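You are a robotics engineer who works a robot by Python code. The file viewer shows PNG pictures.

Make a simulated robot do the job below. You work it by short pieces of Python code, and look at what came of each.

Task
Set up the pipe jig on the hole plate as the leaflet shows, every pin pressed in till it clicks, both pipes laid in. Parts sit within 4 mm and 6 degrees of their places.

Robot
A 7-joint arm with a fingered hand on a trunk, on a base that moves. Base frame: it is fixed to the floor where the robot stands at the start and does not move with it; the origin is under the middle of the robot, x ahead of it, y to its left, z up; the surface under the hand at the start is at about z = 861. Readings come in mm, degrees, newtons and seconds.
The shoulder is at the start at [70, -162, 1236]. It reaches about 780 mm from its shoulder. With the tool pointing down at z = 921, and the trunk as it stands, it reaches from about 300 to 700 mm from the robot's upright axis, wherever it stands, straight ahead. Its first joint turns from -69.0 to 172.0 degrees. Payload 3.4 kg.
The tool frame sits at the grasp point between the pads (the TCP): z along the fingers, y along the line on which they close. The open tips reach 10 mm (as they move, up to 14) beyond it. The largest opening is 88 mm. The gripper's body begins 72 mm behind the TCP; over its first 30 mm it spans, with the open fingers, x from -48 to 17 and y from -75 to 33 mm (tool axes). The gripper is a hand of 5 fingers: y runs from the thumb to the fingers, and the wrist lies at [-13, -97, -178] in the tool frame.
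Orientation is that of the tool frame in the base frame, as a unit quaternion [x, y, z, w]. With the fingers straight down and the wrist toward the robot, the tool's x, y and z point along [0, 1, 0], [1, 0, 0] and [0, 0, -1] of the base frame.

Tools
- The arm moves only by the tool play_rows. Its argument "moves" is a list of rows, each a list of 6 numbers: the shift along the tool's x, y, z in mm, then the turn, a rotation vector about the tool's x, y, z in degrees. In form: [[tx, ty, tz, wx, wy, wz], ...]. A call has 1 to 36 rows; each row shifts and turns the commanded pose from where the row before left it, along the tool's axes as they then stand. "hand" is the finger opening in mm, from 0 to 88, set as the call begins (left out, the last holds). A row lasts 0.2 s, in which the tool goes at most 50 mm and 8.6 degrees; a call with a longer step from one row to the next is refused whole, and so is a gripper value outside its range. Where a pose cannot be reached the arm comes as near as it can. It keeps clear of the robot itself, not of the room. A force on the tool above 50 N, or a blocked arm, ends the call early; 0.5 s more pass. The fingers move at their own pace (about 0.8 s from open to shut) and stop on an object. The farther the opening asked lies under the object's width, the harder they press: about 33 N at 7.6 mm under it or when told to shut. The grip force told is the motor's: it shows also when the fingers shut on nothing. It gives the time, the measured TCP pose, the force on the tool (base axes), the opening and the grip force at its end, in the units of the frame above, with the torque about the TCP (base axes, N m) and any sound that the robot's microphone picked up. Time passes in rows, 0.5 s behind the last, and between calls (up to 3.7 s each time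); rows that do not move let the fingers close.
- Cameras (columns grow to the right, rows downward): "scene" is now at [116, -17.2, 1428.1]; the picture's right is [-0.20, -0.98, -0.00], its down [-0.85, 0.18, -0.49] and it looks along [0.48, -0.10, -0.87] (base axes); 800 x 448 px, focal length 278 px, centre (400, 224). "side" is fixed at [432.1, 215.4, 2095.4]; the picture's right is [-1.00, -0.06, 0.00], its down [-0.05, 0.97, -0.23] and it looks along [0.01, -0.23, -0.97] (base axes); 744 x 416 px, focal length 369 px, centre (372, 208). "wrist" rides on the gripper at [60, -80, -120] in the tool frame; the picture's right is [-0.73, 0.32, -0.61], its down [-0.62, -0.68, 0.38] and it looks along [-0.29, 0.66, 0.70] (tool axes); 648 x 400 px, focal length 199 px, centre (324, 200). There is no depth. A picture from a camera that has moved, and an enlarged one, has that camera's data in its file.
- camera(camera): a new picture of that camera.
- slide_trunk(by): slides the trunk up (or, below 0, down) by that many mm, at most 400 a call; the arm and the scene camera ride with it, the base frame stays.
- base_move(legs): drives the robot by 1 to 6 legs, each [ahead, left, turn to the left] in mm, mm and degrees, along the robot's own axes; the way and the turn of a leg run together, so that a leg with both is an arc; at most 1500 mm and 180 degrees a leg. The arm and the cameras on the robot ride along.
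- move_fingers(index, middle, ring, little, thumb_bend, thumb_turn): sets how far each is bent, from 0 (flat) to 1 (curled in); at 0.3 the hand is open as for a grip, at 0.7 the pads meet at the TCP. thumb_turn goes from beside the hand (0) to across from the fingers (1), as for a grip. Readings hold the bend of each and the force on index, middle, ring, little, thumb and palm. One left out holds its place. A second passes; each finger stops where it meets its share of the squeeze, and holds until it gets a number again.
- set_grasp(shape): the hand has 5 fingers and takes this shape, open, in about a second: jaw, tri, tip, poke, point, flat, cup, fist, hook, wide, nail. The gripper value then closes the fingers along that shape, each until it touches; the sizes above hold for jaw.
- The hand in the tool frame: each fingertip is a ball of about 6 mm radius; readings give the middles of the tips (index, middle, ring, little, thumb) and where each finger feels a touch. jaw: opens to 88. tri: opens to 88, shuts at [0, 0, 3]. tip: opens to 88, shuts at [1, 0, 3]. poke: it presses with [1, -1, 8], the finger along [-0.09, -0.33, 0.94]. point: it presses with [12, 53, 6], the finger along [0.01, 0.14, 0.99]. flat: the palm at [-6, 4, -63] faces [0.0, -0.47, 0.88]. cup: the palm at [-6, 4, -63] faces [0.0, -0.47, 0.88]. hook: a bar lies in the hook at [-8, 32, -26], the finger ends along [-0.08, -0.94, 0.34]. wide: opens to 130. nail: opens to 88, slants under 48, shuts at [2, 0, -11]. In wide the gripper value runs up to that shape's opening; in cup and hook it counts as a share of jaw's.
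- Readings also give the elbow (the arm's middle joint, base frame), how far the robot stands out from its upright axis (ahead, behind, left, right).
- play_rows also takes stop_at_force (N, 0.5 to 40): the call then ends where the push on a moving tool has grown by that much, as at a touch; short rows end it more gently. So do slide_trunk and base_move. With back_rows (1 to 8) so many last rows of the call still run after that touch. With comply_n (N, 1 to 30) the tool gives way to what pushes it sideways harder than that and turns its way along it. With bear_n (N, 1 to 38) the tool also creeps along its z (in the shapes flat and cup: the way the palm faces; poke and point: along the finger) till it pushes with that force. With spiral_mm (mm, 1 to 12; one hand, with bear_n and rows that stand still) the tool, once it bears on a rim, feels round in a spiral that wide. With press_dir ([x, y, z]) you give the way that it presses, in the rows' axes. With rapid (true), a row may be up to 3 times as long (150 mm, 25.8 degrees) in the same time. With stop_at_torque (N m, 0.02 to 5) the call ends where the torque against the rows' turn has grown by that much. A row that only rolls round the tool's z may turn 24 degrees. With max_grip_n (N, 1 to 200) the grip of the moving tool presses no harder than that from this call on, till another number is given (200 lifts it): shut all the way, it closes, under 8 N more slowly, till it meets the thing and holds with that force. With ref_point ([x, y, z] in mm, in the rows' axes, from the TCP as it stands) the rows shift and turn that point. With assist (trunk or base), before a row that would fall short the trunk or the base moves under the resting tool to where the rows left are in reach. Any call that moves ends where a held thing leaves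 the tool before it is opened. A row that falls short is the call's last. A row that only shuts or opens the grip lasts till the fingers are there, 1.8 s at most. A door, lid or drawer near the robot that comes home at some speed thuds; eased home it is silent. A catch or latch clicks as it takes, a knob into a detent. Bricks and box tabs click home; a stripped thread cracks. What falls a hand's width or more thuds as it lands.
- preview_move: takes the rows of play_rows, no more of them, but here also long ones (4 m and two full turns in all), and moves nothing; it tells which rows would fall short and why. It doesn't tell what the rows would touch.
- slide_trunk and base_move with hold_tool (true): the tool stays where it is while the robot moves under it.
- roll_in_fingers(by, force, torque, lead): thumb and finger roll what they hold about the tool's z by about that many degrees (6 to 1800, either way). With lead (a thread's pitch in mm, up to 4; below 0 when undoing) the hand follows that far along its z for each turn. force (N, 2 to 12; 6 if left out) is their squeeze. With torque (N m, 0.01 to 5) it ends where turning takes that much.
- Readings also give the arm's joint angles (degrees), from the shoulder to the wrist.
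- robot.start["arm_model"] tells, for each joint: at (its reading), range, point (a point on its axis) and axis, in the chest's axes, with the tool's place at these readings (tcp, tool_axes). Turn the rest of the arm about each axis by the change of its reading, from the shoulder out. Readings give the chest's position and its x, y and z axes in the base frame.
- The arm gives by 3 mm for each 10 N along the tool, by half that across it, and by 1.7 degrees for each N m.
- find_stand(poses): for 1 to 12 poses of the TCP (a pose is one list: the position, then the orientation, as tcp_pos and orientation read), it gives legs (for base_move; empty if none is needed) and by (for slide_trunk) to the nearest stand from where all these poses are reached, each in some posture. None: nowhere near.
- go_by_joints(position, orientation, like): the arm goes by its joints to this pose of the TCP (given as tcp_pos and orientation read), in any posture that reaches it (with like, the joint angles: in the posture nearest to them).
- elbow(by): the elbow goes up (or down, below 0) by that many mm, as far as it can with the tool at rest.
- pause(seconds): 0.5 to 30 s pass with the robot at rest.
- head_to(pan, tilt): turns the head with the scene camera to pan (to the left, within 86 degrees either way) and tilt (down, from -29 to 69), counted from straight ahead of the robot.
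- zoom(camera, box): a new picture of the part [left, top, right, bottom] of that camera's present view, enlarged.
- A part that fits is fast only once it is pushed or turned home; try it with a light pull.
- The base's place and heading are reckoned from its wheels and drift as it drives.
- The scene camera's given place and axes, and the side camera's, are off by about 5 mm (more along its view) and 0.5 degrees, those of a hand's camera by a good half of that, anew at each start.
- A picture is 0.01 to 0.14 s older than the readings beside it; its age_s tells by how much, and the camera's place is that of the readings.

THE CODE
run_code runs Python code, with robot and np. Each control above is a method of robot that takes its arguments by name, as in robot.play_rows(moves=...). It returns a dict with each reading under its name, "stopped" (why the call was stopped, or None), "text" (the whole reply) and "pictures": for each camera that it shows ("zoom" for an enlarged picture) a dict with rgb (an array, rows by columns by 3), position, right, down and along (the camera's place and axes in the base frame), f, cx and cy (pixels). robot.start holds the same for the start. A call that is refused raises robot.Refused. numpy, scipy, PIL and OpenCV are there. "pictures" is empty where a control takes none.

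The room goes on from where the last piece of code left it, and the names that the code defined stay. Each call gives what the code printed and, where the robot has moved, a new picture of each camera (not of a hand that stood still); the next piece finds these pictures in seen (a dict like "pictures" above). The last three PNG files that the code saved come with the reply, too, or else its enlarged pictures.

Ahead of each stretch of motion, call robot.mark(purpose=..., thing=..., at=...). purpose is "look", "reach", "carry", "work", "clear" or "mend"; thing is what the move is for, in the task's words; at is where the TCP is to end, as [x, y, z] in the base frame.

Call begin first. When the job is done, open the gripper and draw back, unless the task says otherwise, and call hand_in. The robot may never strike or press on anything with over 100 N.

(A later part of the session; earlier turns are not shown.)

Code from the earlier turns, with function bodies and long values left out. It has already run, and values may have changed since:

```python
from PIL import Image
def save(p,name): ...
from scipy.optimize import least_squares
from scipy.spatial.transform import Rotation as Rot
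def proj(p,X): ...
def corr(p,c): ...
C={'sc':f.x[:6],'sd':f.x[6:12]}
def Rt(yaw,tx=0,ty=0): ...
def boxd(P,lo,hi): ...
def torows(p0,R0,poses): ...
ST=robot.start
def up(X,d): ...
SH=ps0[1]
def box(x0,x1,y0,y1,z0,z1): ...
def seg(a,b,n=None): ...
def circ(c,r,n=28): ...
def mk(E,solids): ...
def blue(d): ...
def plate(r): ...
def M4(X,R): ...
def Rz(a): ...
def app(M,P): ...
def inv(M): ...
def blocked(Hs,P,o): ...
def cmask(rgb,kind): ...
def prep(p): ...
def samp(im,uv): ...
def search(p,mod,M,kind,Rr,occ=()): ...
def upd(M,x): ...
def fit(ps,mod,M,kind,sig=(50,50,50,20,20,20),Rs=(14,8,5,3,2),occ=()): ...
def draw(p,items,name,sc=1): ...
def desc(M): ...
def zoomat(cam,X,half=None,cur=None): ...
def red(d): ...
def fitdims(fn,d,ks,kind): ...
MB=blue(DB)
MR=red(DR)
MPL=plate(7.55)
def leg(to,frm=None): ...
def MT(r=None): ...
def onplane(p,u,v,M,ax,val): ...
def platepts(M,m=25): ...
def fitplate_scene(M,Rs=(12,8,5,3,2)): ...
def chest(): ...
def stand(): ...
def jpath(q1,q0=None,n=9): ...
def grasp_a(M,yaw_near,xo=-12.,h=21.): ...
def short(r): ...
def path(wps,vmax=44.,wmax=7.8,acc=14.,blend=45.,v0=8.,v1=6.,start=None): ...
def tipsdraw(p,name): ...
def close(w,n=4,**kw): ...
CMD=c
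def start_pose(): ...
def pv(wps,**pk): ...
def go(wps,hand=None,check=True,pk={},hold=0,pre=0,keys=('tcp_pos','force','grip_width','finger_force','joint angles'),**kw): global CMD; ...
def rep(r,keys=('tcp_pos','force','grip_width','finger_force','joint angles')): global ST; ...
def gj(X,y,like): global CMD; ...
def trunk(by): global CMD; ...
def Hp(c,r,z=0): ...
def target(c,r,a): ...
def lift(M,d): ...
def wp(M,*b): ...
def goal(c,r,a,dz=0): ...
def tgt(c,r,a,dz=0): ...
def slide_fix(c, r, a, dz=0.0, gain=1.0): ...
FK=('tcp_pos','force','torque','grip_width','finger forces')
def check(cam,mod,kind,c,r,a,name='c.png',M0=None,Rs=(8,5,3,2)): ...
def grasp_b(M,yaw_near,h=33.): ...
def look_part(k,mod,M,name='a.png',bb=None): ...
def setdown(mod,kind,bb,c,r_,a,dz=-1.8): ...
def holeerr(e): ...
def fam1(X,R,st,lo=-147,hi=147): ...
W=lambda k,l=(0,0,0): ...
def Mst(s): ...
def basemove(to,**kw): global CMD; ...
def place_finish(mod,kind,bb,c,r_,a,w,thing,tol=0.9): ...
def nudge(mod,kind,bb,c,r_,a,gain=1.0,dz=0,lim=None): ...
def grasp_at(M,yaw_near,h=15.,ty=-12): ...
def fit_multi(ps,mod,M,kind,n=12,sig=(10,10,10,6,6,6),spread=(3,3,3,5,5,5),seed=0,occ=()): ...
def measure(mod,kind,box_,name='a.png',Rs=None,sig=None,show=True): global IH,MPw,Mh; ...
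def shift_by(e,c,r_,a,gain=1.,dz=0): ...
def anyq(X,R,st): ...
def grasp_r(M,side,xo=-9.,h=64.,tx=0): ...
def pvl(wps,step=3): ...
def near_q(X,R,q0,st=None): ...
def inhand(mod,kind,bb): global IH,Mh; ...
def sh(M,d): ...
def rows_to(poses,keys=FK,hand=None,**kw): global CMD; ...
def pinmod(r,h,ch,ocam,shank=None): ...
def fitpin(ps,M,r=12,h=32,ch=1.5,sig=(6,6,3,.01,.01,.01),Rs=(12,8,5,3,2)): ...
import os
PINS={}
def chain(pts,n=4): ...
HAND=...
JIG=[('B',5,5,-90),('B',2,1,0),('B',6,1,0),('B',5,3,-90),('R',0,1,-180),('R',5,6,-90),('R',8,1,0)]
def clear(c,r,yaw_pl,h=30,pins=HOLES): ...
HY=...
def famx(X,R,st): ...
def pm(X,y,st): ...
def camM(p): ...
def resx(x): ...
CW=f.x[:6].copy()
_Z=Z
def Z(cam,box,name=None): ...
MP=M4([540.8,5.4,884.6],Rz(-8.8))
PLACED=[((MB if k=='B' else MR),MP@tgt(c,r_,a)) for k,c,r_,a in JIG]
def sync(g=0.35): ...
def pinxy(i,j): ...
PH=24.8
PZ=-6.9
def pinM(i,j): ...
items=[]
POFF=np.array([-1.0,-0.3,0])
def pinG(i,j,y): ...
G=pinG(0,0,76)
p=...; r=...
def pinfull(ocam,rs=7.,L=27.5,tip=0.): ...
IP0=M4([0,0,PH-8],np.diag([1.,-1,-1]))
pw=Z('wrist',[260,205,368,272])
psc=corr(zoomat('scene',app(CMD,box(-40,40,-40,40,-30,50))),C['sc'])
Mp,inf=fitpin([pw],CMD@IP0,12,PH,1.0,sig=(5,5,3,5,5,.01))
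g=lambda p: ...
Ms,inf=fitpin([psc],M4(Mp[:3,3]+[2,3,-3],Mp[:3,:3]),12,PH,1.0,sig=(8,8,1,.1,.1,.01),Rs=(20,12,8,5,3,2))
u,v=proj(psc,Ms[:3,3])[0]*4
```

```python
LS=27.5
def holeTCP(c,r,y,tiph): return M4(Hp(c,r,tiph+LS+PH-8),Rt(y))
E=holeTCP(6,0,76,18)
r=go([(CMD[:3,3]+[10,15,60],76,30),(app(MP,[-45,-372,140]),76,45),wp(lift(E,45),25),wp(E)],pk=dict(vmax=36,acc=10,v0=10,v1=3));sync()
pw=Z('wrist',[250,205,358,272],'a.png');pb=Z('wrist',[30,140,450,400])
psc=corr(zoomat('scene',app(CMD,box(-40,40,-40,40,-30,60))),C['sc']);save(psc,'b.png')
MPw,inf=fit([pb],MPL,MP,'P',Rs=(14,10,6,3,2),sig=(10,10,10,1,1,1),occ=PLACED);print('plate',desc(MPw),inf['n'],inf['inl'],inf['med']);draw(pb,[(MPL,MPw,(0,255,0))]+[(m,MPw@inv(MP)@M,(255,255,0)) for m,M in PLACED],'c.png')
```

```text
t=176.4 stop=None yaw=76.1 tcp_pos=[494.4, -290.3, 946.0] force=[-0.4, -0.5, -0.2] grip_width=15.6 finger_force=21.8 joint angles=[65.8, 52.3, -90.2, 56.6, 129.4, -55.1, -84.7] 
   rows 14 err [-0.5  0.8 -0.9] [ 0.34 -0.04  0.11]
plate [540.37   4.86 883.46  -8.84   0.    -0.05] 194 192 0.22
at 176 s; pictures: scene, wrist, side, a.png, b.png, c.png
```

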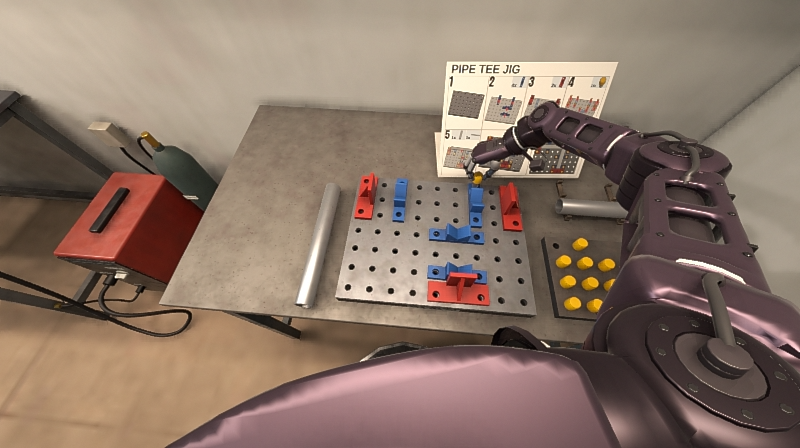

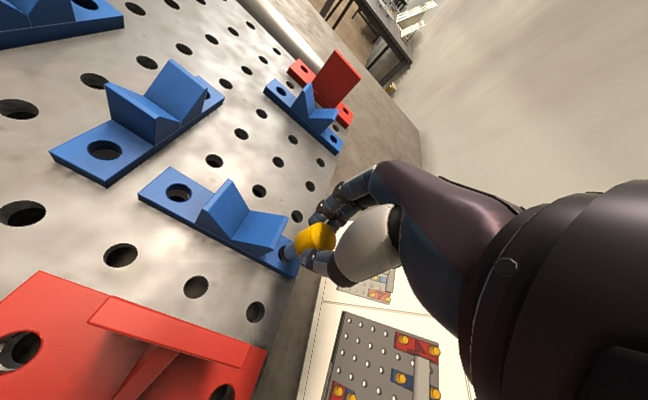

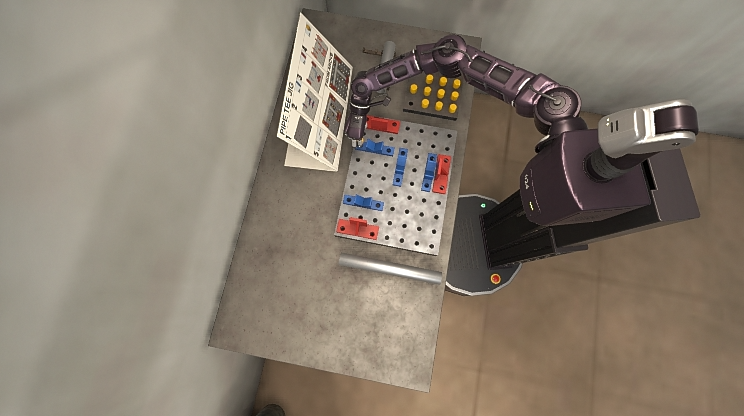

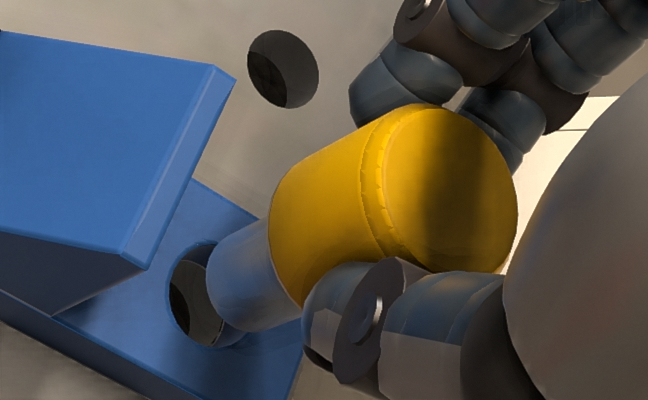

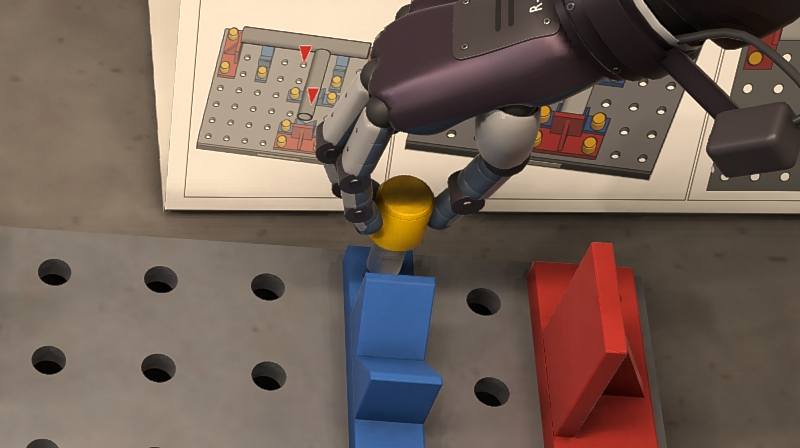

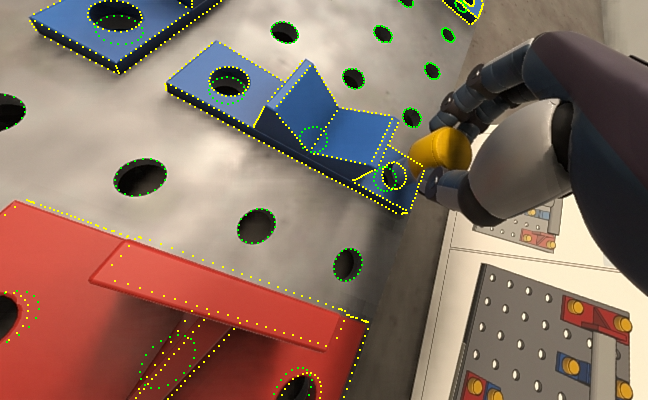

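```python
def reframe(p,M):
    q={k:v for k,v in p.items()};Mi=inv(M);q['position']=app(Mi,p['position'])
    for k in ('right','down','along'): q[k]=Mi[:3,:3]@np.array(p[k])
    return q
def arc(r,z,t): return np.c_[r*np.cos(t),r*np.sin(t),0*t+z],np.c_[-np.sin(t),np.cos(t),0*t]
def pinparts(ocam,d):
    rh,h,rt,zs,rs,L=d;dd=np.array(ocam[:2]);a0=np.arctan2(dd[1],dd[0]);n=np.linalg.norm(dd);out=[]
    b=np.arccos(rh/n);E=[seg(u*rh+[0,0,1],u*rh+[0,0,h-4],22) for u in [np.array([np.cos(a0+s*b),np.sin(a0+s*b),0]) for s in (-1,1)]]
    E+=[arc(rh,0,a0+np.linspace(-b,b,36)),arc(rt,h,a0+np.pi+np.linspace(-1.25,1.25,32))];out.append(mk(E,[]))
    b=np.arccos(rs/n);E=[seg(u*rs+[0,0,-L],u*rs+[0,0,-L+12],14) for u in [np.array([np.cos(a0+s*b),np.sin(a0+s*b),0]) for s in (-1,1)]]
    E+=[arc(rs,-L,a0+np.linspace(-b,b,28))];t=np.linspace(0,2*np.pi,16,endpoint=False)
    m=mk(E,[np.vstack([arc(rh,0,t)[0],arc(rh,h,t)[0]])]);out.append(m)
    return out
PD=np.array([12,24.8,10.8,21.8,7,27.5])
def fitpin2(ps,M,d=None,sig=(3,3,1.5,3,3,.01),sd=None,Rs=(16,10,6,4,3,2),shank=True):
    d0=np.array(PD if d is None else d,float);sd=np.array(sd if sd is not None else [1e-4]*6);M0=M.copy();x=np.zeros(12);sg=np.r_[sig,sd]
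    for it,Rr in enumerate(Rs):
        Mx=upd(M0,x[:6]);oc=[app(inv(Mx),p['position']) for p in ps];ms=[pinparts(o,d0+x[6:]) for o in oc]
        ob=[[search(p,m[0],Mx,'Y',Rr),search(p,m[1],Mx,'A',Rr) if shank and it>0 else ([],0,0)] for p,m in zip(ps,ms)]
        def res(x):
            Mx=upd(M0,x[:6]);mm=ms if sd.max()<1e-3 else [pinparts(o,d0+x[6:]) for o in oc]
            return [((proj(p,app(Mx,m[k]['P'][o[k][0]]))-o[k][1])*o[k][2]).sum(1) if len(o[k][0]) else np.zeros(0) for p,m,o in zip(ps,mm,ob) for k in (0,1)]
        c=max(Rr/4,0.8)
        x=least_squares(lambda x:np.r_[(lambda r:np.sign(r)*c*np.sqrt(np.log1p((r/c)**2)))(np.concatenate(res(x))),x/sg*2],x,x_scale=np.minimum(sg,1),max_nfev=20).x
    return upd(M0,x[:6]),d0+x[6:],[(len(r),int((np.abs(r)<1.2).sum())) for r in res(x)]
def drawpin(p,M,name,d=None,sc=1,extra=()):
    ms=pinparts(app(inv(M),p['position']),PD if d is None else d);draw(p,[(ms[0],M,(255,0,0)),(ms[1],M,(0,255,0))]+list(extra),name,sc)
MPs,inf=fit([psc],MPL,M4(MP[:3,3]+[3,-3,-3],MP[:3,:3]),'P',sig=(10,10,5,.3,.3,1),Rs=(20,12,8,5,3,2));print(desc(MPs),inf['n'],inf['inl'],inf['med'])
pf=corr(zoomat('scene',platepts(MP)),C['sc']);MPs,inf=fit([pf],MPL,MPs,'P',sig=(10,10,5,.5,.5,1),Rs=(8,5,3,2),occ=PLACED);print(desc(MPs),inf['n'],inf['inl'],inf['med'])
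qw,qs=reframe(pw,MPw),reframe(psc,MPs)
M0=inv(MPw)@MT()@IP0
M1,d,inf=fitpin2([qw,qs],M0,sd=[.3,1,1,1e-4,.5,2],sig=(4,4,4,4,4,.01));print(desc(M1),d,inf,'tip',app(M1,[0,0,-d[5]]))
drawpin(qw,M1,'a.png',d,2);drawpin(qs,M1,'t.png',d,4);u,v=proj(qs,M1[:3,3])[0]*4;Image.open('t.png').crop((u-300,v-330,u+300,v+200)).save('b.png');os.remove('t.png')
M2,_,inf=fitpin2([qw],M0,d);print(desc(M2),inf,'tip',app(M2,[0,0,-d[5]]))
```

```text
[542.57   2.81 881.35  -8.72  -0.01  -0.  ] 165 165 0.37
[542.76   2.67 881.    -8.7    0.    -0.02] 840 840 0.08
[   1.47 -298.31   45.95  174.94    0.15    1.61] [12.26 24.17 10.67 21.8   7.72 25.71] [(73, 66), (56, 55), (76, 75), (47, 40)] tip [   1.47 -299.03   20.25]
[   1.39 -298.41   46.12  174.95    0.2     1.48] [(73, 68), (56, 55)] tip [   1.42 -299.08   20.42]
at 176 s; pictures: a.png, b.png
```

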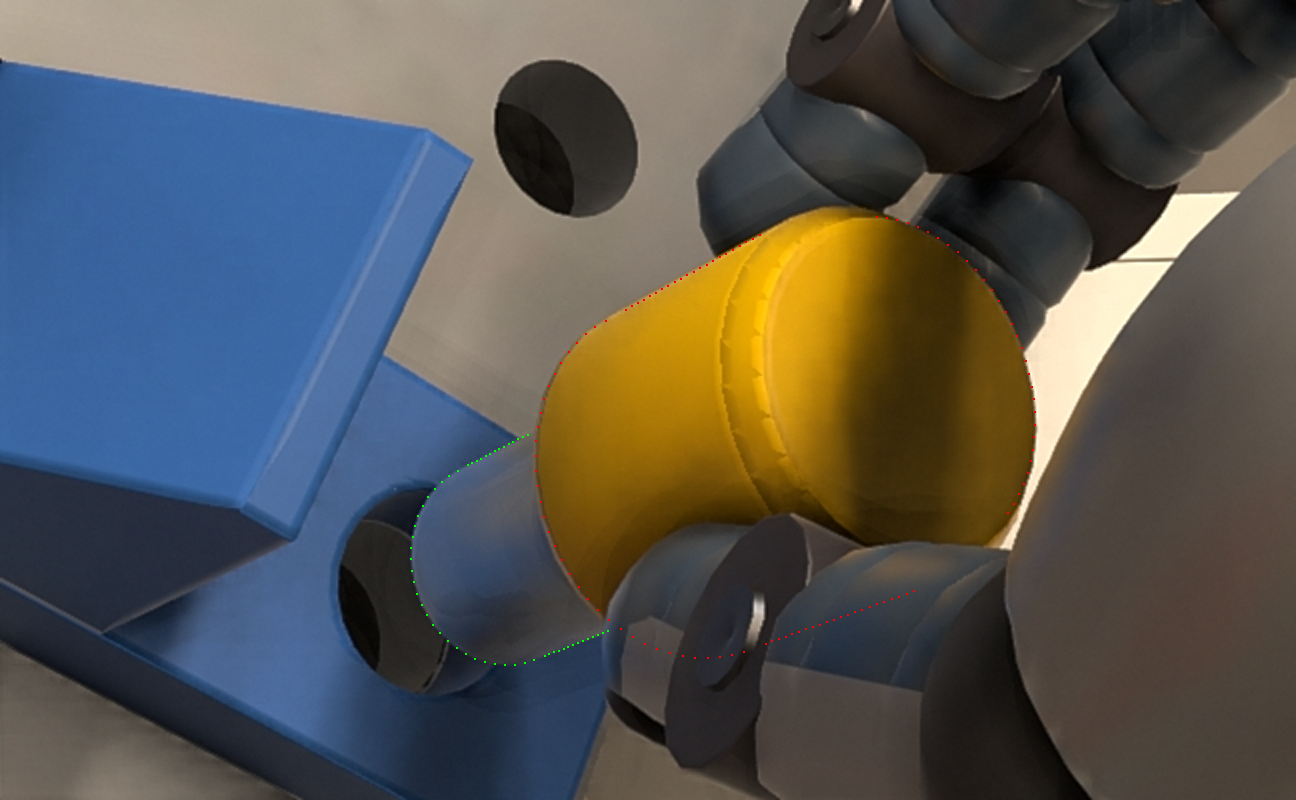

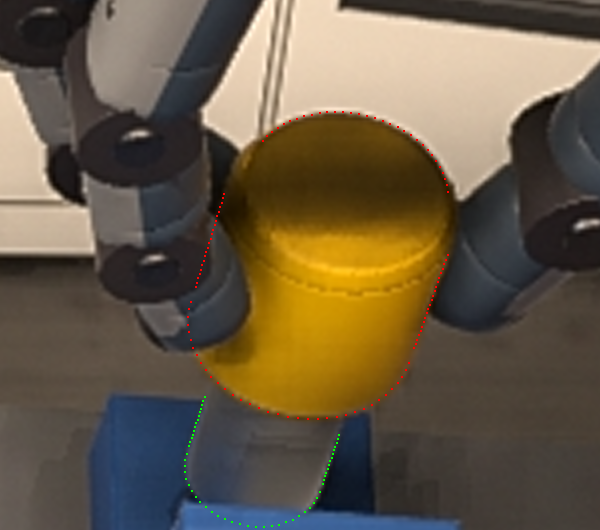

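```python
for rr in (7.5,7.75,8.0,8.25):
    m=mk([circ((0,-250,0),rr,40)],[]);i,e_,n_=search(qw,m,np.eye(4),'A',8);c=proj(qw,[0,-250,0])[0];sg=np.sign(((e_-c)*n_).sum(1));print(rr,np.median(((e_-proj(qw,m['P'][i]))*n_).sum(1)*sg).round(2),end=' | ')
PD=d.copy();LS=25.7
def pin_goal(Mp,xy,tiph):
    # Mp: pin in the plate frame as seen; returns the command that puts it upright with its tip at xy, tiph
    z=Mp[:3,2];a=np.cross(z,[0,0,1]);Rf=Rot.from_rotvec(a).as_matrix()
    T=M4([xy[0],xy[1],tiph+LS],Rf@Mp[:3,:3]);return MP@T@inv(Mp)@inv(MP)@CMD
E0=pin_goal(M1,(0,-300),0)
robot.mark(purpose='work',thing='pin',at=lift(E0,-14)[:3,3].tolist())
r=rows_to([lift(E0,h) for h in (17,14,12,10,7,4,1,-2,-5,-8)],stop_at_force=6,keys=FK+('fingertips',))
print('tip height by reading',ST['tcp_pos'][2]-E0[2,3],r['text'][:200])
```

```text
7.5 1.93 | 7.75 0.68 | 8.0 -0.54 | 8.25 -1.8 | t=179.1 stop=stopped in row 10: the force on the tool changed by as much as was asked; the commanded pose now lies on the row's line, as far along as the tool got yaw=76.2 tcp_pos=[493.7, -292.7, 921.7] force=[0.1, 1.0, 0.0] torque=[0.0, 0.01, 0.02] grip_width=15.7 finger forces=[11.9, 12.4, 0.1, 0.1, 20.3, 0.1] fingertips=[[7.2, 13.7, 2.4], [-6.9, 14.5, 2.9], [-20.2, -4.0, -55.5], [-30.7, -5.0, -58.9], [0.3, -15.2, 1.4]] {'touch': [[4.9, 11.1, 3.2], [-5.2, 12.1, 3.9], None, None, [-0.8, -13.1, 2.2]], 'stopped in row 10': "the force on the tool changed by as much as was asked; the commanded pose now lies on the row's line, as far along as the tool got"}
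tip height by reading -4.583834764186349 time: 179.1
tcp_pos: [493.7, -292.7, 921.7]
orientation: [0.12, 0.993, 0.015, 0.0]
force: [0.1, 1.0, 0.0]
torque: [0.0, 0.01, 0.02]
grip_width: 15.7
finger_force: 22.1
shape: tri
bend: [0.63, 0.63, 1.
at 179 s; pictures: scene, wrist, side
```

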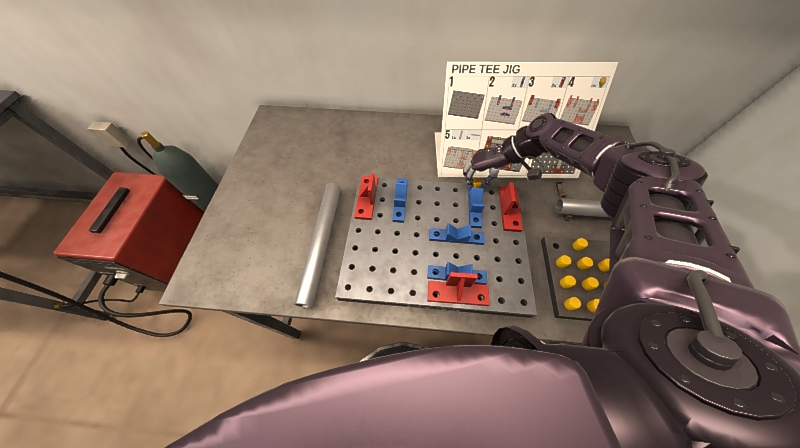

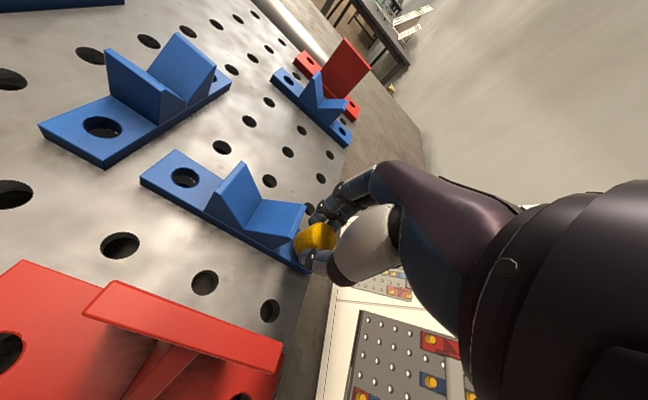

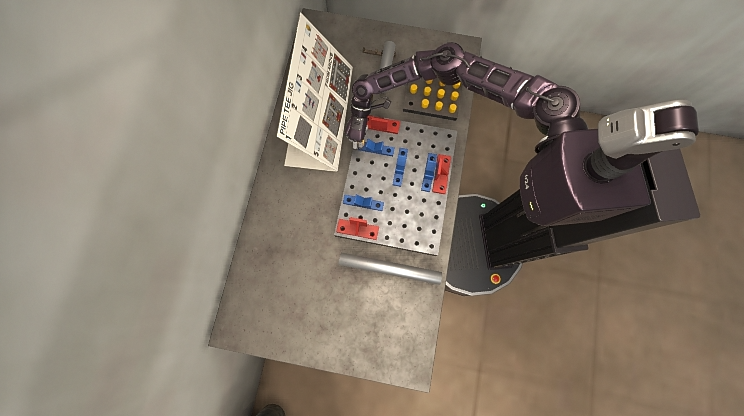

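```python
def seepin(M0=None,shank=True,name='a.png',sig=(3,3,2,3,3,.01)):
    global MPw,IP
    pw=Z('wrist',[250,205,358,272]);pb=Z('wrist',[30,140,450,400])
    MPw,inf=fit([pb],MPL,MP,'P',Rs=(10,6,3,2),sig=(6,6,6,.6,.6,.6),occ=PLACED)
    qw=reframe(pw,MPw);M0=inv(MPw)@camM(pw)@IPc if M0 is None else M0
    M,_,i2=fitpin2([qw],M0,shank=shank,sig=sig);z=M[:3,2]
    print('plate',desc(MPw)[:4],inf['inl'],'| pin head',M[:3,3],'tip',app(M,[0,0,-LS]),'tilt',np.degrees(z[:2]).round(1),i2)
    if name: drawpin(qw,M,name)
    return M,qw
MPL=plate(7.85)
IPc=inv(camM(qw))@M1
M,q=seepin(shank=False)
def press(d,f,n=None,**kw):
    n=n or int(np.ceil(abs(d)/2));c=CMD.copy()
    return rows_to([lift(c,-d*(i+1)/n) for i in range(n)],stop_at_force=f,keys=FK+('fingertips',),**kw)
r=press(16,28)
M,q=seepin(shank=False,name='b.png',sig=(3,3,5,3,3,.01))
```

```text
plate [539.57   4.52 883.89  -8.85] 166 | pin head [  -0.47 -301.09   23.06] tip [  -0.7  -301.15   -2.64] tilt [0.5 0.1] [(67, 65), (0, 0)]
t=181.1 stop=None yaw=76.1 tcp_pos=[494.4, -291.8, 910.9] force=[0.3, 1.8, 9.1] torque=[0.0, 0.01, -0.01] grip_width=16.0 finger forces=[12.6, 13.5, 0.1, 0.0, 21.4, 0.0] fingertips=[[7.2, 13.7, 2.4], [-6.9, 14.5, 2.9], [-20.2, -4.0, -55.5], [-30.7, -5.0, -58.9], [1.8, -15.0, 2.1]] {'touch': [[4.9, 11.2, 3.1], [-4.9, 12.0, 4.1], None, None, [-0.4, -12.0, 2.0]], 'heard': 'snap'}
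plate [540.61   4.86 882.6   -8.84] 148 | pin head [  -0.2  -300.3    12.91] tip [   0.02 -299.39  -12.77] tilt [-0.5 -2. ] [(56, 48), (0, 0)]
at 181 s; pictures: scene, wrist, side, a.png, b.png
```

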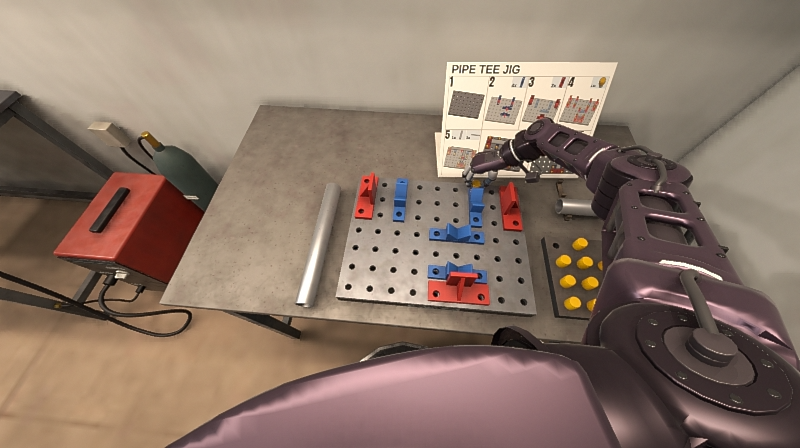

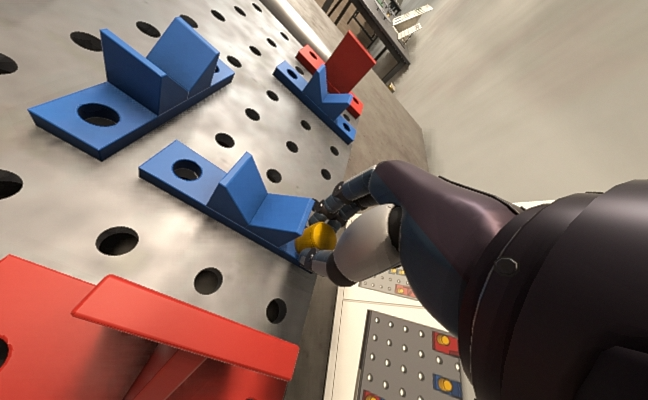

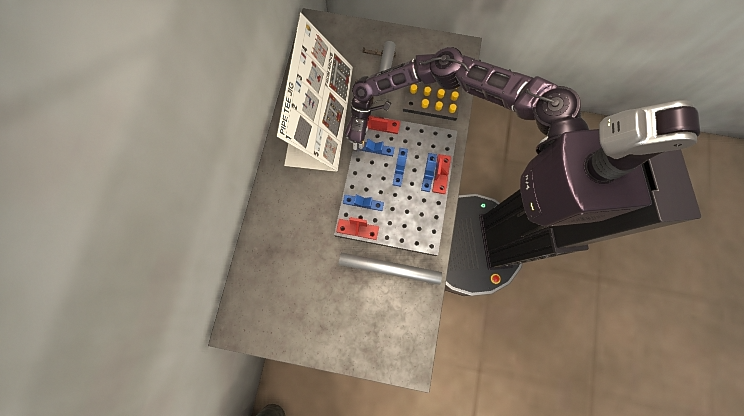

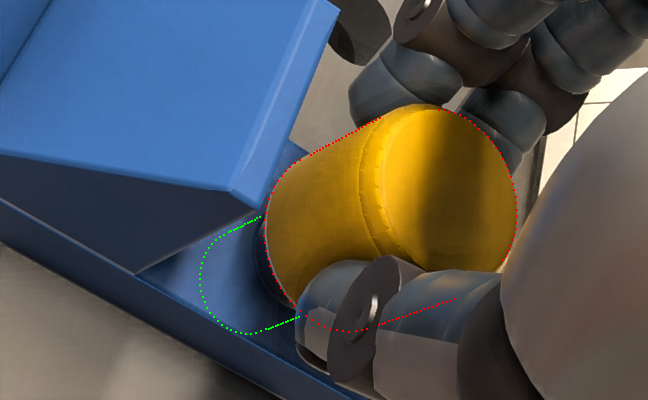

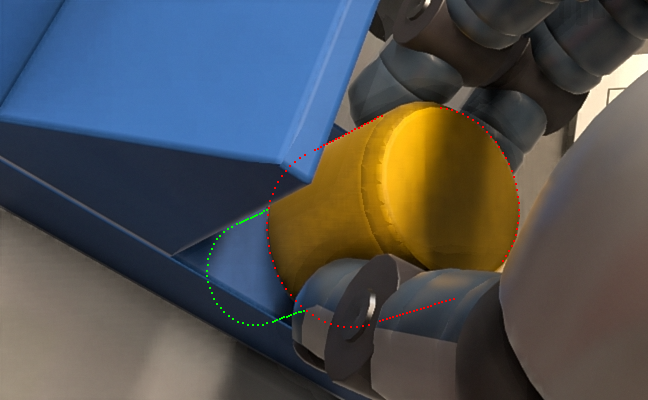

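```python
c=CMD.copy();r=rows_to([lift(c,3),lift(c,5.5),lift(c,6.5)],keys=FK)
if r['force'][2]<-2.5:
    robot.mark(purpose='clear',thing='pin',at=up(CMD[:3,3],40).tolist())
    r=close(36,1)
e=check('scene',MB,'B',6,1,0) if False else None
MPS=MPs.copy();e=check('scene',MB,'B',6,1,0)
```

```text
t=181.9 stop=None yaw=76.2 tcp_pos=[493.1, -291.9, 912.7] force=[0.4, 2.1, -3.2] torque=[0.0, 0.01, 0.02] grip_width=15.9 finger forces=[13.0, 12.6, 0.0, 0.1, 19.6, 0.0] 
t=184.0 stop=None yaw=76.1 tcp_pos=[492.4, -294.1, 912.3] force=[-0.3, 0.2, -0.9] grip_width=36.5 finger_force=0.1 finger forces=[0.0, 0.0, 0.1, 0.0, 0.0, 0.0] fingertips=[[7.2, 24.5, 2.7], [-7.9, 24.5, 2.7], [-21.0, -7.0, -46.2], [-31.2, -7.1, -52.1], [0.2, -24.8, 1.7]] {'mean force': [0.19, 0.64, -0.3]}
scene rel [ 0.12  0.07 -0.18] 300 0.26 293 278 0.27
at 184 s; pictures: scene, wrist, side, c.png
```

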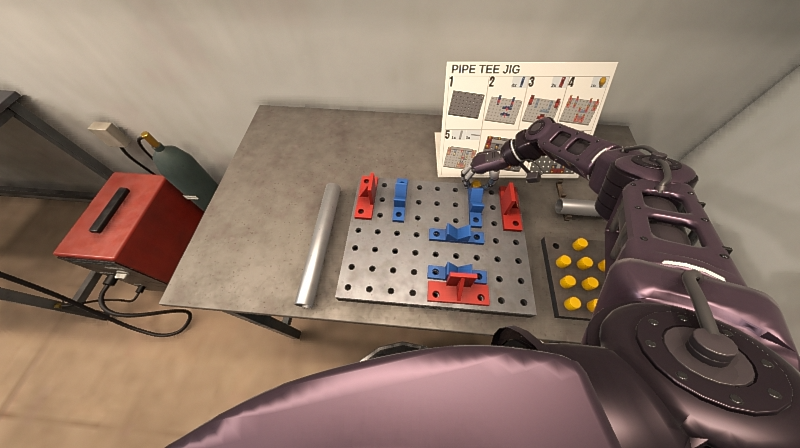

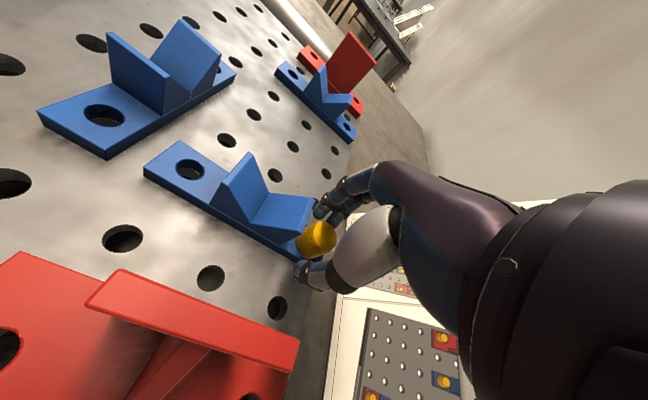

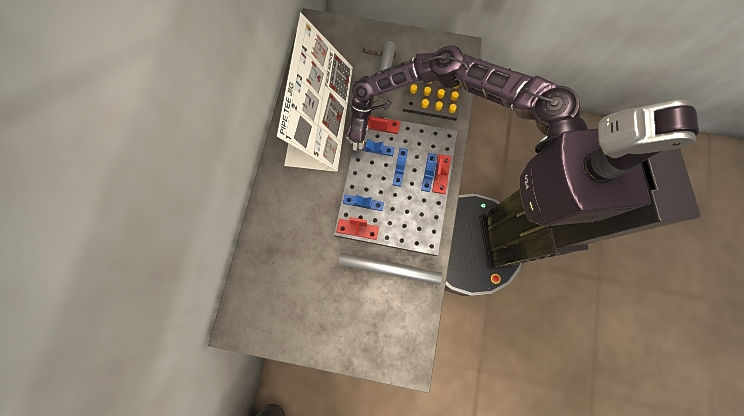

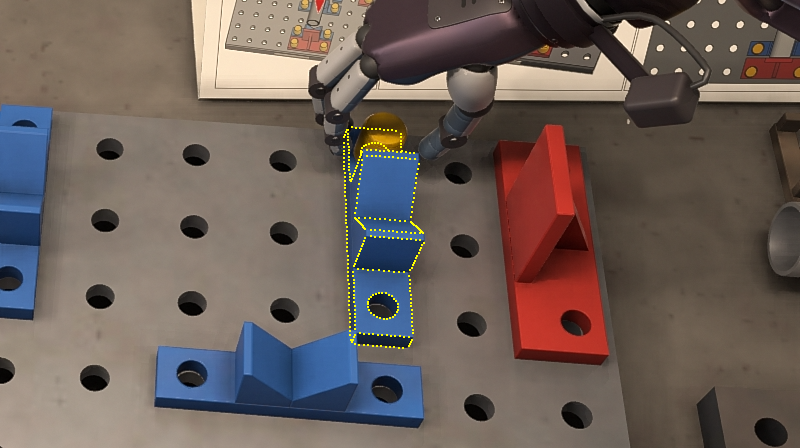

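```python
DONE=[(6,0)];TRAY=[k for k in PINS if k!=(0,0)]
near=[(4,5),(6,5),(4,6),(6,6),(4,3),(6,3),(8,2)]
fmt=lambda a:np.array2string(np.array(a).round(0).astype(int),formatter={'int':lambda v:f'{v:3d}'})
print(near,'tray (2,0),(2,1),(3,0),(3,1),(3,2),(1,0)')
for s in [(-220,-70,8),(-220,0,0),(-260,-70,10),(-200,20,-15),(-260,-40,20),(-180,-30,-10)]:
    for h in (1321,1380):
        st=(*s,h);print(s,h,fmt([pm(Hp(*k,30),HY[k]-8.8,st) for k in near]),fmt([pm(pinG(*k,0)[:3,3],0,st) for k in ((2,0),(2,1),(3,0),(3,1),(3,2),(1,0))]))
st=stand();print('here',fmt([pm(Hp(*k,30),HY[k]-8.8,st) for k in HY]))
for k in TRAY: print(k,fmt([pm(pinG(*k,0)[:3,3],y,st) for y in (-50,-25,0,25,50,75)]))
```

```text
[(4, 5), (6, 5), (4, 6), (6, 6), (4, 3), (6, 3), (8, 2)] tray (2,0),(2,1),(3,0),(3,1),(3,2),(1,0)
(-220, -70, 8) 1321 [ 17  20  34  -1  29  26  19] [ 40  48  30  26  27  51]
(-220, -70, 8) 1380 [ 20  27  41   0  31  31  24] [ 48  57  39  47  33  54]
(-220, 0, 0) 1321 [ 25  28  41   1  34  35  26] [ 55  50  45  55  39  48]
(-220, 0, 0) 1380 [ 27  36  45   3  37  38  19] [ 48  34  53  48  31  30]
(-260, -70, 10) 1321 [ 21  28  42   2  32  31  23] [ 47  55  36  45  39  56]
(-260, -70, 10) 1380 [ 25  31  46   4  36  36  19] [ 55  48  45  37  37  43]
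(-200, 20, -15) 1321 [ 27  33  38   4  35  35  24] [ 52  41  50  54  40  38]
(-200, 20, -15) 1380 [ 29  38  40   6  39  39 -99] [ 40  21  54  41  19  14]
(-260, -40, 20) 1321 [ 23  26  38   4  33  34  30] [ 29  29  24  23  24  52]
(-260, -40, 20) 1380 [ 26  33  46   5  38  39  27] [ 35  39  29  29  36  37]
(-180, -30, -10) 1321 [ 19  23  36   1  30  30  21] [ 45  54  35  44  55  53]
(-180, -30, -10) 1380 [ 22  29  44   2  32  32  26] [ 53  50  44  53  49  47]
here [ 23  43  34  42  26  33  49   9  10  10 -99 -99   2 -99]
(0, 1) [ 32  24  27  26  23  12]
(1, 0) [ 17  19  22  21  18  23]
(1, 1) [ 18  21  22  19  16  15]
(1, 2) [ 19  23  22  19  13   6]
(1, 3) [ 22  23  22  19   6 -99]
(2, 0) [ 10  14  17  15  12   9]
(2, 1) [ 12  18  18  16  14   9]
(2, 2) [ 16  20  19  14  17  13]
(2, 3) [ 20  22  21  21  14 -99]
(3, 0) [  5  10  15  13   8  10]
(3, 1) [ 12  17  15  12   7   6]
(3, 2) [ 18  17  15  10   9   4]
(3, 3) [ 24  18  15  15  14   5]
at 184 s; pictures: none, as the robot has not moved
```

```python
HANDX=np.vstack([HAND,[[60,-80,-120,30],[-10,0,-80,28],[-30,0,-85,22]]])
PINSPH=np.array([[0,0,z,r] for z,r in ((-1,12),(9,12),(22,7.5),(29,7.5),(35.5,7.5))],float)
def obst(Pw,skip_hole=None,skip_tray=None):
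    P=app(inv(MP),Pw);d=P[:,2]+34.
    d=np.minimum(d,boxd(P,np.array([-325,-425,-34]),np.array([25,25,0])))
    d=np.minimum(d,boxd(P,np.array([-320,-680,-34]),np.array([-120,-480,-14])))
    d=np.minimum(d,boxd(P,np.array([-55,-735,-34]),np.array([5,-528,20])))
    for k,cc,rr,a in JIG:
        Q=app(inv(tgt(cc,rr,a)),P)
        bs=[([-28,-15,0],[28,15,44]),([-68,-15,0],[68,15,12])] if k=='B' else [([-27.5,21.7,0],[27.5,30,78]),([-4,8,0],[4,22,65]),([-4,-5,0],[4,8,42]),([-68,-15,0],[68,30,12])]
        for lo,hi in bs: d=np.minimum(d,boxd(Q,np.array(lo),np.array(hi)))
    for xy,top in [((-50*r,-50*c),37) for c,r in DONE if (c,r)!=skip_hole]+[(pinxy(*k),18) for k in TRAY if k!=skip_tray]:
        d=np.minimum(d,np.hypot(np.maximum(np.hypot(P[:,0]-xy[0],P[:,1]-xy[1])-12,0),np.maximum(P[:,2]-top,0)))
    lf=(75+(P[:,2]+34)*0.48-P[:,0])*0.9;d=np.minimum(d,np.where(P[:,1]<-170,lf,1e3))
    return d
def pathclear(wps,pin,a,b,pk={}):
    ps=path(wps,vmax=8,wmax=8*7.8/44,acc=8,v0=8,v1=8) if False else None
    ps=path(wps,**pk);ps=[start_pose()]+ps;best=1e3;A=ps[0][0];B=ps[-1][0];sp=np.vstack([HANDX,PINSPH]) if pin else HANDX
    for (X0,R0),(X1,R1) in zip(ps[:-1],ps[1:]):
        for t in (0.25,0.5,0.75,1):
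            X=X0+t*(X1-X0)
            if np.linalg.norm((X-A)[:2])<1.0 or np.linalg.norm((X-B)[:2])<1.0: continue
            R=Rot.from_rotvec(t*Rot.from_matrix(R1@R0.T).as_rotvec()).as_matrix()@R0
            best=min(best,(obst(X+sp[:,:3]@R.T)-sp[:,3]).min())
    return best,len(ps)-1
def yawof(M): return np.degrees(np.arctan2(M[1,1],M[0,1]))
def travel(E,pin,pk,need=9.,minA=30,minB=26):
    c=CMD;cands=[]
    for hA in (minA,minA+15,minA+30,minA+50,minA+70,minA+90):
        for hB in (minB,minB+15,minB+30,minB+50,minB+70,minB+95):
            cands.append((hA+hB+0.1*abs(c[2,3]+hA-E[2,3]-hB),hA,hB))
    mid=(c[:3,3]+E[:3,3])/2;out=mid[:2]-app(chest(),SH)[:2];out=np.r_[out/np.linalg.norm(out),0];ym=yawof(c)+((yawof(E)-yawof(c)+180)%360-180)/2
    last=None
    for bow in (0,50,100):
        tries=0
        for _,hA,hB in sorted(cands):
            a=lift(c,hA);b=lift(E,hB)
            w=[wp(a,min(hA-minA+12,40))]+([((a[:3,3]+b[:3,3])/2+out*bow,ym,200)] if bow else [])+[wp(b,min(hB-minB+12,40)),wp(E)]
            cl,n=pathclear(w,pin,None,None,pk)
            if cl>=need and n<=36:
                t=robot.preview_move(moves=torows(*start_pose(),path(w,**pk)))['text']
                if t.startswith('every row'): print('   way',hA,hB,'bow',bow,'clear',round(cl),'rows',n);return w
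                last=t[:250];tries+=1
                if tries>=1: break
    raise RuntimeError('no way: '+str(last))
def fetch(k,y):
    G=pinG(*k,y);robot.mark(purpose='reach',thing='pin',at=G[:3,3].tolist())
    pk=dict(vmax=44,acc=12,v0=8,v1=3);w=travel(G,False,pk)
    r=go(w,hand=37,check=False,pk=pk);sync()
    assert r['stopped'] is None and abs(r['force'][2])<4
    r=rep(robot.play_rows(moves=[[0.]*6]*2,hand=0.,max_grip_n=22),('grip_width','finger forces','fingertips','force'))
    assert r['grip_width']>8 and r['finger_force']>12
    TRAY.remove(k)
def bring(h,y):
    E=M4(Hp(*h,19+LS+PH-8),Rt(y));robot.mark(purpose='carry',thing='pin',at=Hp(*h,29).tolist())
    pk=dict(vmax=42,acc=11,v0=6,v1=3);w=travel(E,True,pk,minA=42,minB=18)
    r=go(w,check=False,pk=pk);sync()
    assert r['stopped'] is None
    return seepin()
def blockof(h):
    for k,c,r,a in JIG:
        for s in (-1,1):
            if np.linalg.norm(app(tgt(c,r,a),[50*s,0,0])[:2]-[-50*h[1],-50*h[0]])<1: return k,c,r,a,s
fetch((0,1),60)
M,q=bring((2,0),76)
```

```text
way 100 41 bow 0 clear 9 rows 14
t=187.7 stop=None yaw=59.7 tcp_pos=[310.5, -521.1, 894.4] force=[0.7, -0.2, -0.4] grip_width=36.5 finger_force=0.1 joint angles=[36.1, 79.6, -87.5, 56.4, 164.7, -53.0, -120.1] 
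   rows 14 err [-1.   0.4 -0.1] [ 0.    0.   -0.27]
t=189.2 stop=None yaw=59.7 grip_width=17.6 finger forces=[6.3, 8.0, 0.1, 0.1, 13.6, 0.0] fingertips=[[6.1, 12.8, 3.2], [-7.4, 15.1, 2.8], [-21.0, -5.8, -48.4], [-30.1, -7.6, -53.6], [0.0, -16.1, 1.7]] force=[0.4, 0.4, 0.5] {'mean force': [-0.02, 0.33, 0.03], 'touch': [[4.8, 9.8, 3.7], [-6.8, 11.6, 3.3], None, None, [-0.2, -12.2, 2.1]]}
   way 132 48 bow 0 clear 10 rows 20
t=194.3 stop=None yaw=75.7 tcp_pos=[525.8, -95.8, 946.5] force=[0.5, -0.9, -0.9] grip_width=15.9 finger_force=21.9 joint angles=[58.9, 29.9, -68.6, 57.9, 94.3, -54.8, -54.6] 
   rows 20 err [ 0.3 -2.4  0.4] [-0.24 -0.09 -0.25]
plate [538.38   6.49 883.65  -8.77] 192 | pin head [   4.76 -102.07   46.18] tip [   6.02 -102.6    20.51] tilt [-2.8  1.2] [(36, 27), (4, 3)]
at 194 s; pictures: scene, wrist, side, a.png
```

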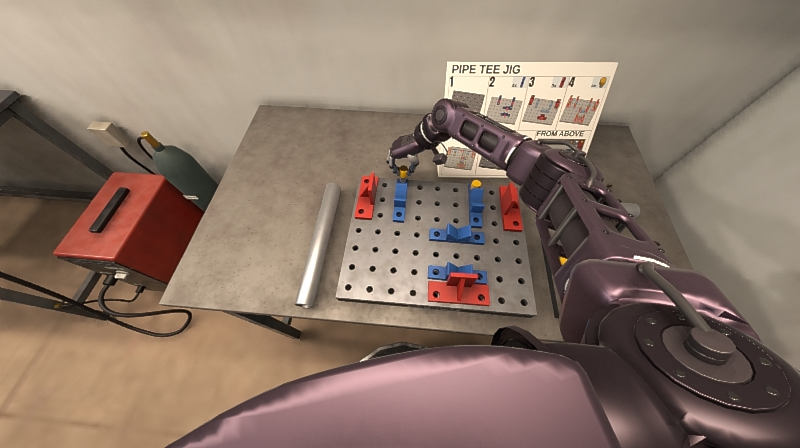

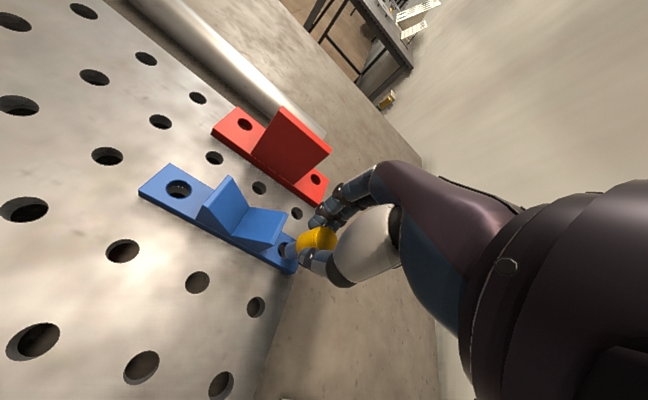

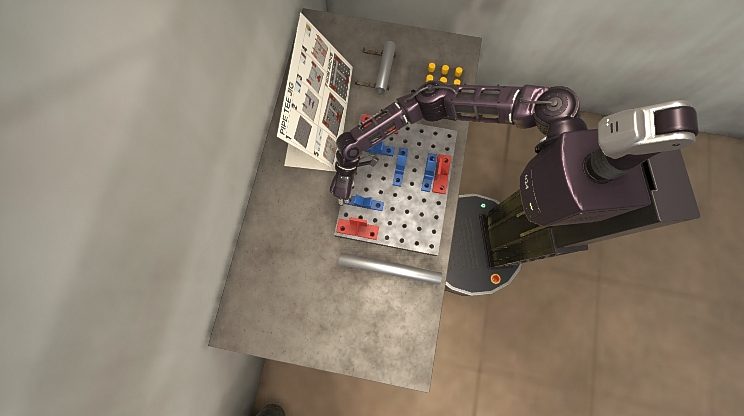

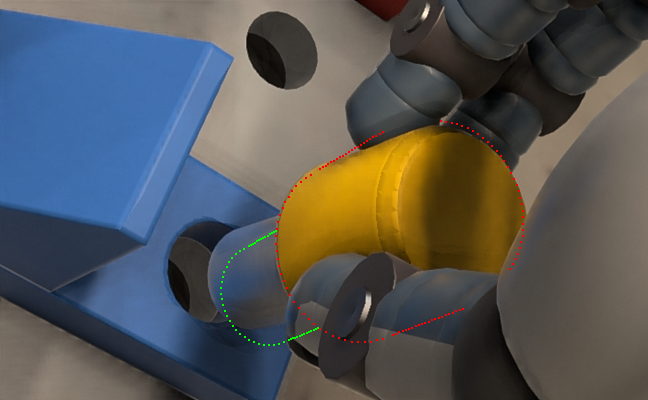

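```python
def seepin(shank=True,name='a.png',sig=(4,4,2,5,5,.01),n=14,dz=0,scene=True):
    global MPw
    pw=Z('wrist',[250,205,358,272]);pb=Z('wrist',[30,140,450,400])
    MPw,inf=fit([pb],MPL,MP,'P',Rs=(10,6,3,2),sig=(6,6,6,.6,.6,.6),occ=PLACED)
    qw=reframe(pw,MPw);M0=lift(inv(MPw)@camM(pw)@IPc,dz);rg=np.random.default_rng(1);best=None
    for i in range(n):
        M1=upd(M0,rg.normal(size=6)*[1.3,1.3,.7,3.5,3.5,0]*(i>0))
        M,_,i2=fitpin2([qw],M1,shank=shank,sig=sig,Rs=(24,16,10,6,4,3,2));s=i2[0][1]+i2[1][1]
        if best is None or s>best[0]: best=(s,M,i2)
        if i2[0][1]>=62 and (not shank or i2[1][1]>=48): break
    s,M,i2=best;z=M[:3,2]
    print('plate',desc(MPw)[:4],inf['inl'],'| pin head',M[:3,3],'tip',app(M,[0,0,-LS]),'tilt',np.degrees(z[:2]).round(1),i2)
    if scene:
        ps_=corr(zoomat('scene',app(MP@M,box(-40,40,-40,40,-30,40))),C['sc'])
        Ms,i3=fit([ps_],MPL,MPS,'P',sig=(5,5,1,.05,.05,.3),Rs=(8,5,3,2),occ=[(m,MPS@inv(MP)@X) for m,X in PLACED])
        qs=reframe(ps_,Ms);M2,_,i4=fitpin2([qw,qs],M,shank=shank,sig=sig,Rs=(6,4,3,2))
        print('   with scene: tip',app(M2,[0,0,-LS]),'tilt',np.degrees(M2[:2,2]).round(1),i3['inl'],i4)
        if i3['inl']>40 and i4[2][1]>30 and i4[0][1]+i4[1][1]>0.85*s: M=M2
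    if name: drawpin(qw,M,name)
    return M,qw
M,q=seepin()
```

```text
plate [538.39   6.49 883.65  -8.77] 192 | pin head [   4.25 -101.9    45.93] tip [   2.78 -101.53   20.27] tilt [ 3.3 -0.8] [(58, 58), (52, 51)]
   with scene: tip [   2.59 -101.73   20.82] tilt [ 3.2 -1.1] 160 [(58, 57), (51, 51), (58, 56), (55, 54)]
at 194 s; pictures: a.png
```

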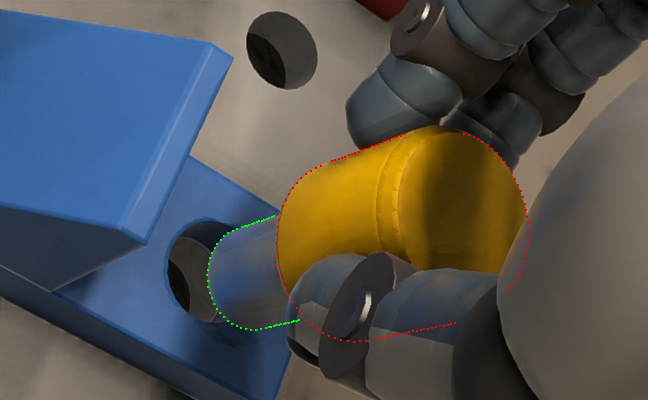

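```python
BERR={(5,5):(-0.22,-0.45,-1.37),(2,1):(-0.2,0,-0.05),(6,1):(0.15,0,-0.15),(5,3):(-0.24,0.5,-0.22),(0,1):(-0.2,0.16,0.1),(5,6):(1.9,-1.3,0.7),(8,1):(-1.64,-0.9,-0.08)}
def blockhole(h):
    k,c,r,a,s=blockof(h);e=BERR[c,r];return app(tgt(c,r,a)@M4([e[0],e[1],0],Rz(e[2])),[50*s,0,0])[:2]
def lower(h,M,f=7):
    global E0,Eb
    ph=np.array([-50.*h[1],-50.*h[0]]);bh=blockhole(h)
    E0=pin_goal(M,ph,0);Eb=pin_goal(M,bh,0)
    robot.mark(purpose='work',thing='pin',at=lift(E0,-14)[:3,3].tolist())
    def mix(t,z): return lift(M4(Eb[:3,3]+t*(E0[:3,3]-Eb[:3,3]),E0[:3,:3]),z)
    far=np.linalg.norm(ph-bh)>0.9
    seq=[mix(0,17.5),mix(0,15),mix(0,12),mix(0,8.5)]+([mix(0,5.5),mix(0.7,4),mix(1.3,3),mix(1.3,1.5),mix(1.15,-1),mix(1,-3.5)] if far else [mix(0.5,4.5),mix(1,1),mix(1,-3)])
    r=rows_to(seq,stop_at_force=f,keys=FK)
    tip=ST['tcp_pos'][2]-E0[2,3];print('   tip height by reading',round(tip,1));return tip
tip=lower((2,0),M)
```

```text
t=196.2 stop=None yaw=75.6 tcp_pos=[520.5, -91.9, 925.3] force=[-1.4, -1.7, 2.6] torque=[-0.06, 0.04, 0.03] grip_width=16.1 finger forces=[9.0, 13.4, 0.0, 0.0, 21.8, 0.1] 
   tip height by reading 0.1
at 196 s; pictures: scene, wrist, side
```

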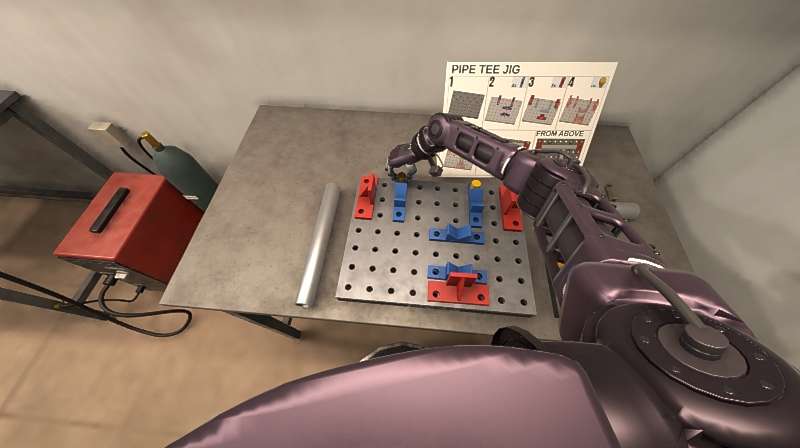

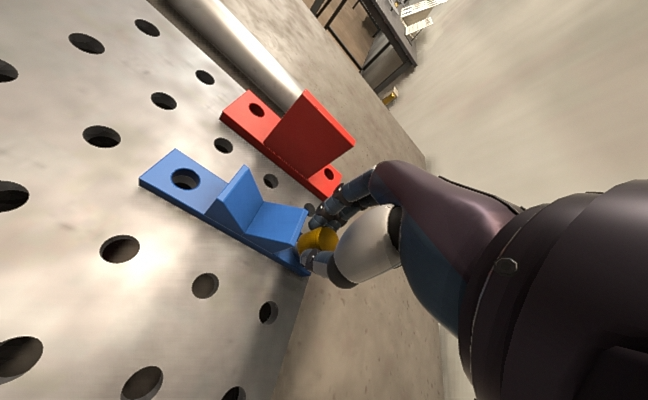

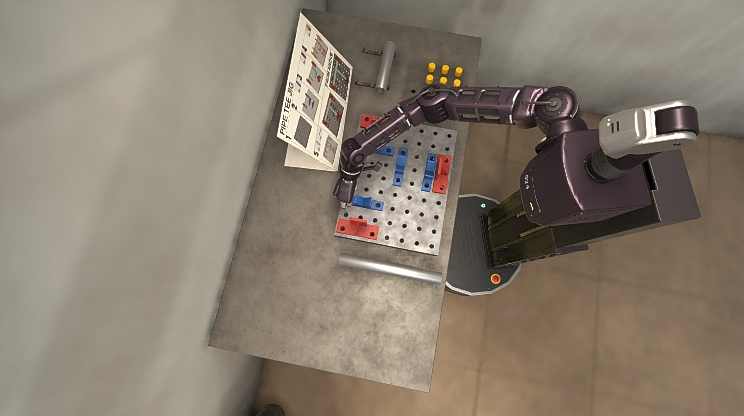

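```python
IPc0=IPc.copy();IPc=inv(camM(q))@M
M2,q2=seepin(shank=False,n=4)
e=check('scene',MB,'B',2,1,0,name=None)
```

```text
plate [540.35   4.82 884.25  -8.9 ] 139 | pin head [  0.07 -99.69  24.51] tip [  -0.79 -100.83   -1.15] tilt [1.9 2.5] [(56, 51), (0, 0)]
   with scene: tip [  -1.17 -101.26   -1.21] tilt [2.6 3.3] 176 [(55, 50), (0, 0), (32, 32), (0, 0)]
scene rel [-0.13  0.23  0.32] 320 0.27 301 246 0.42
at 196 s; pictures: a.png
```

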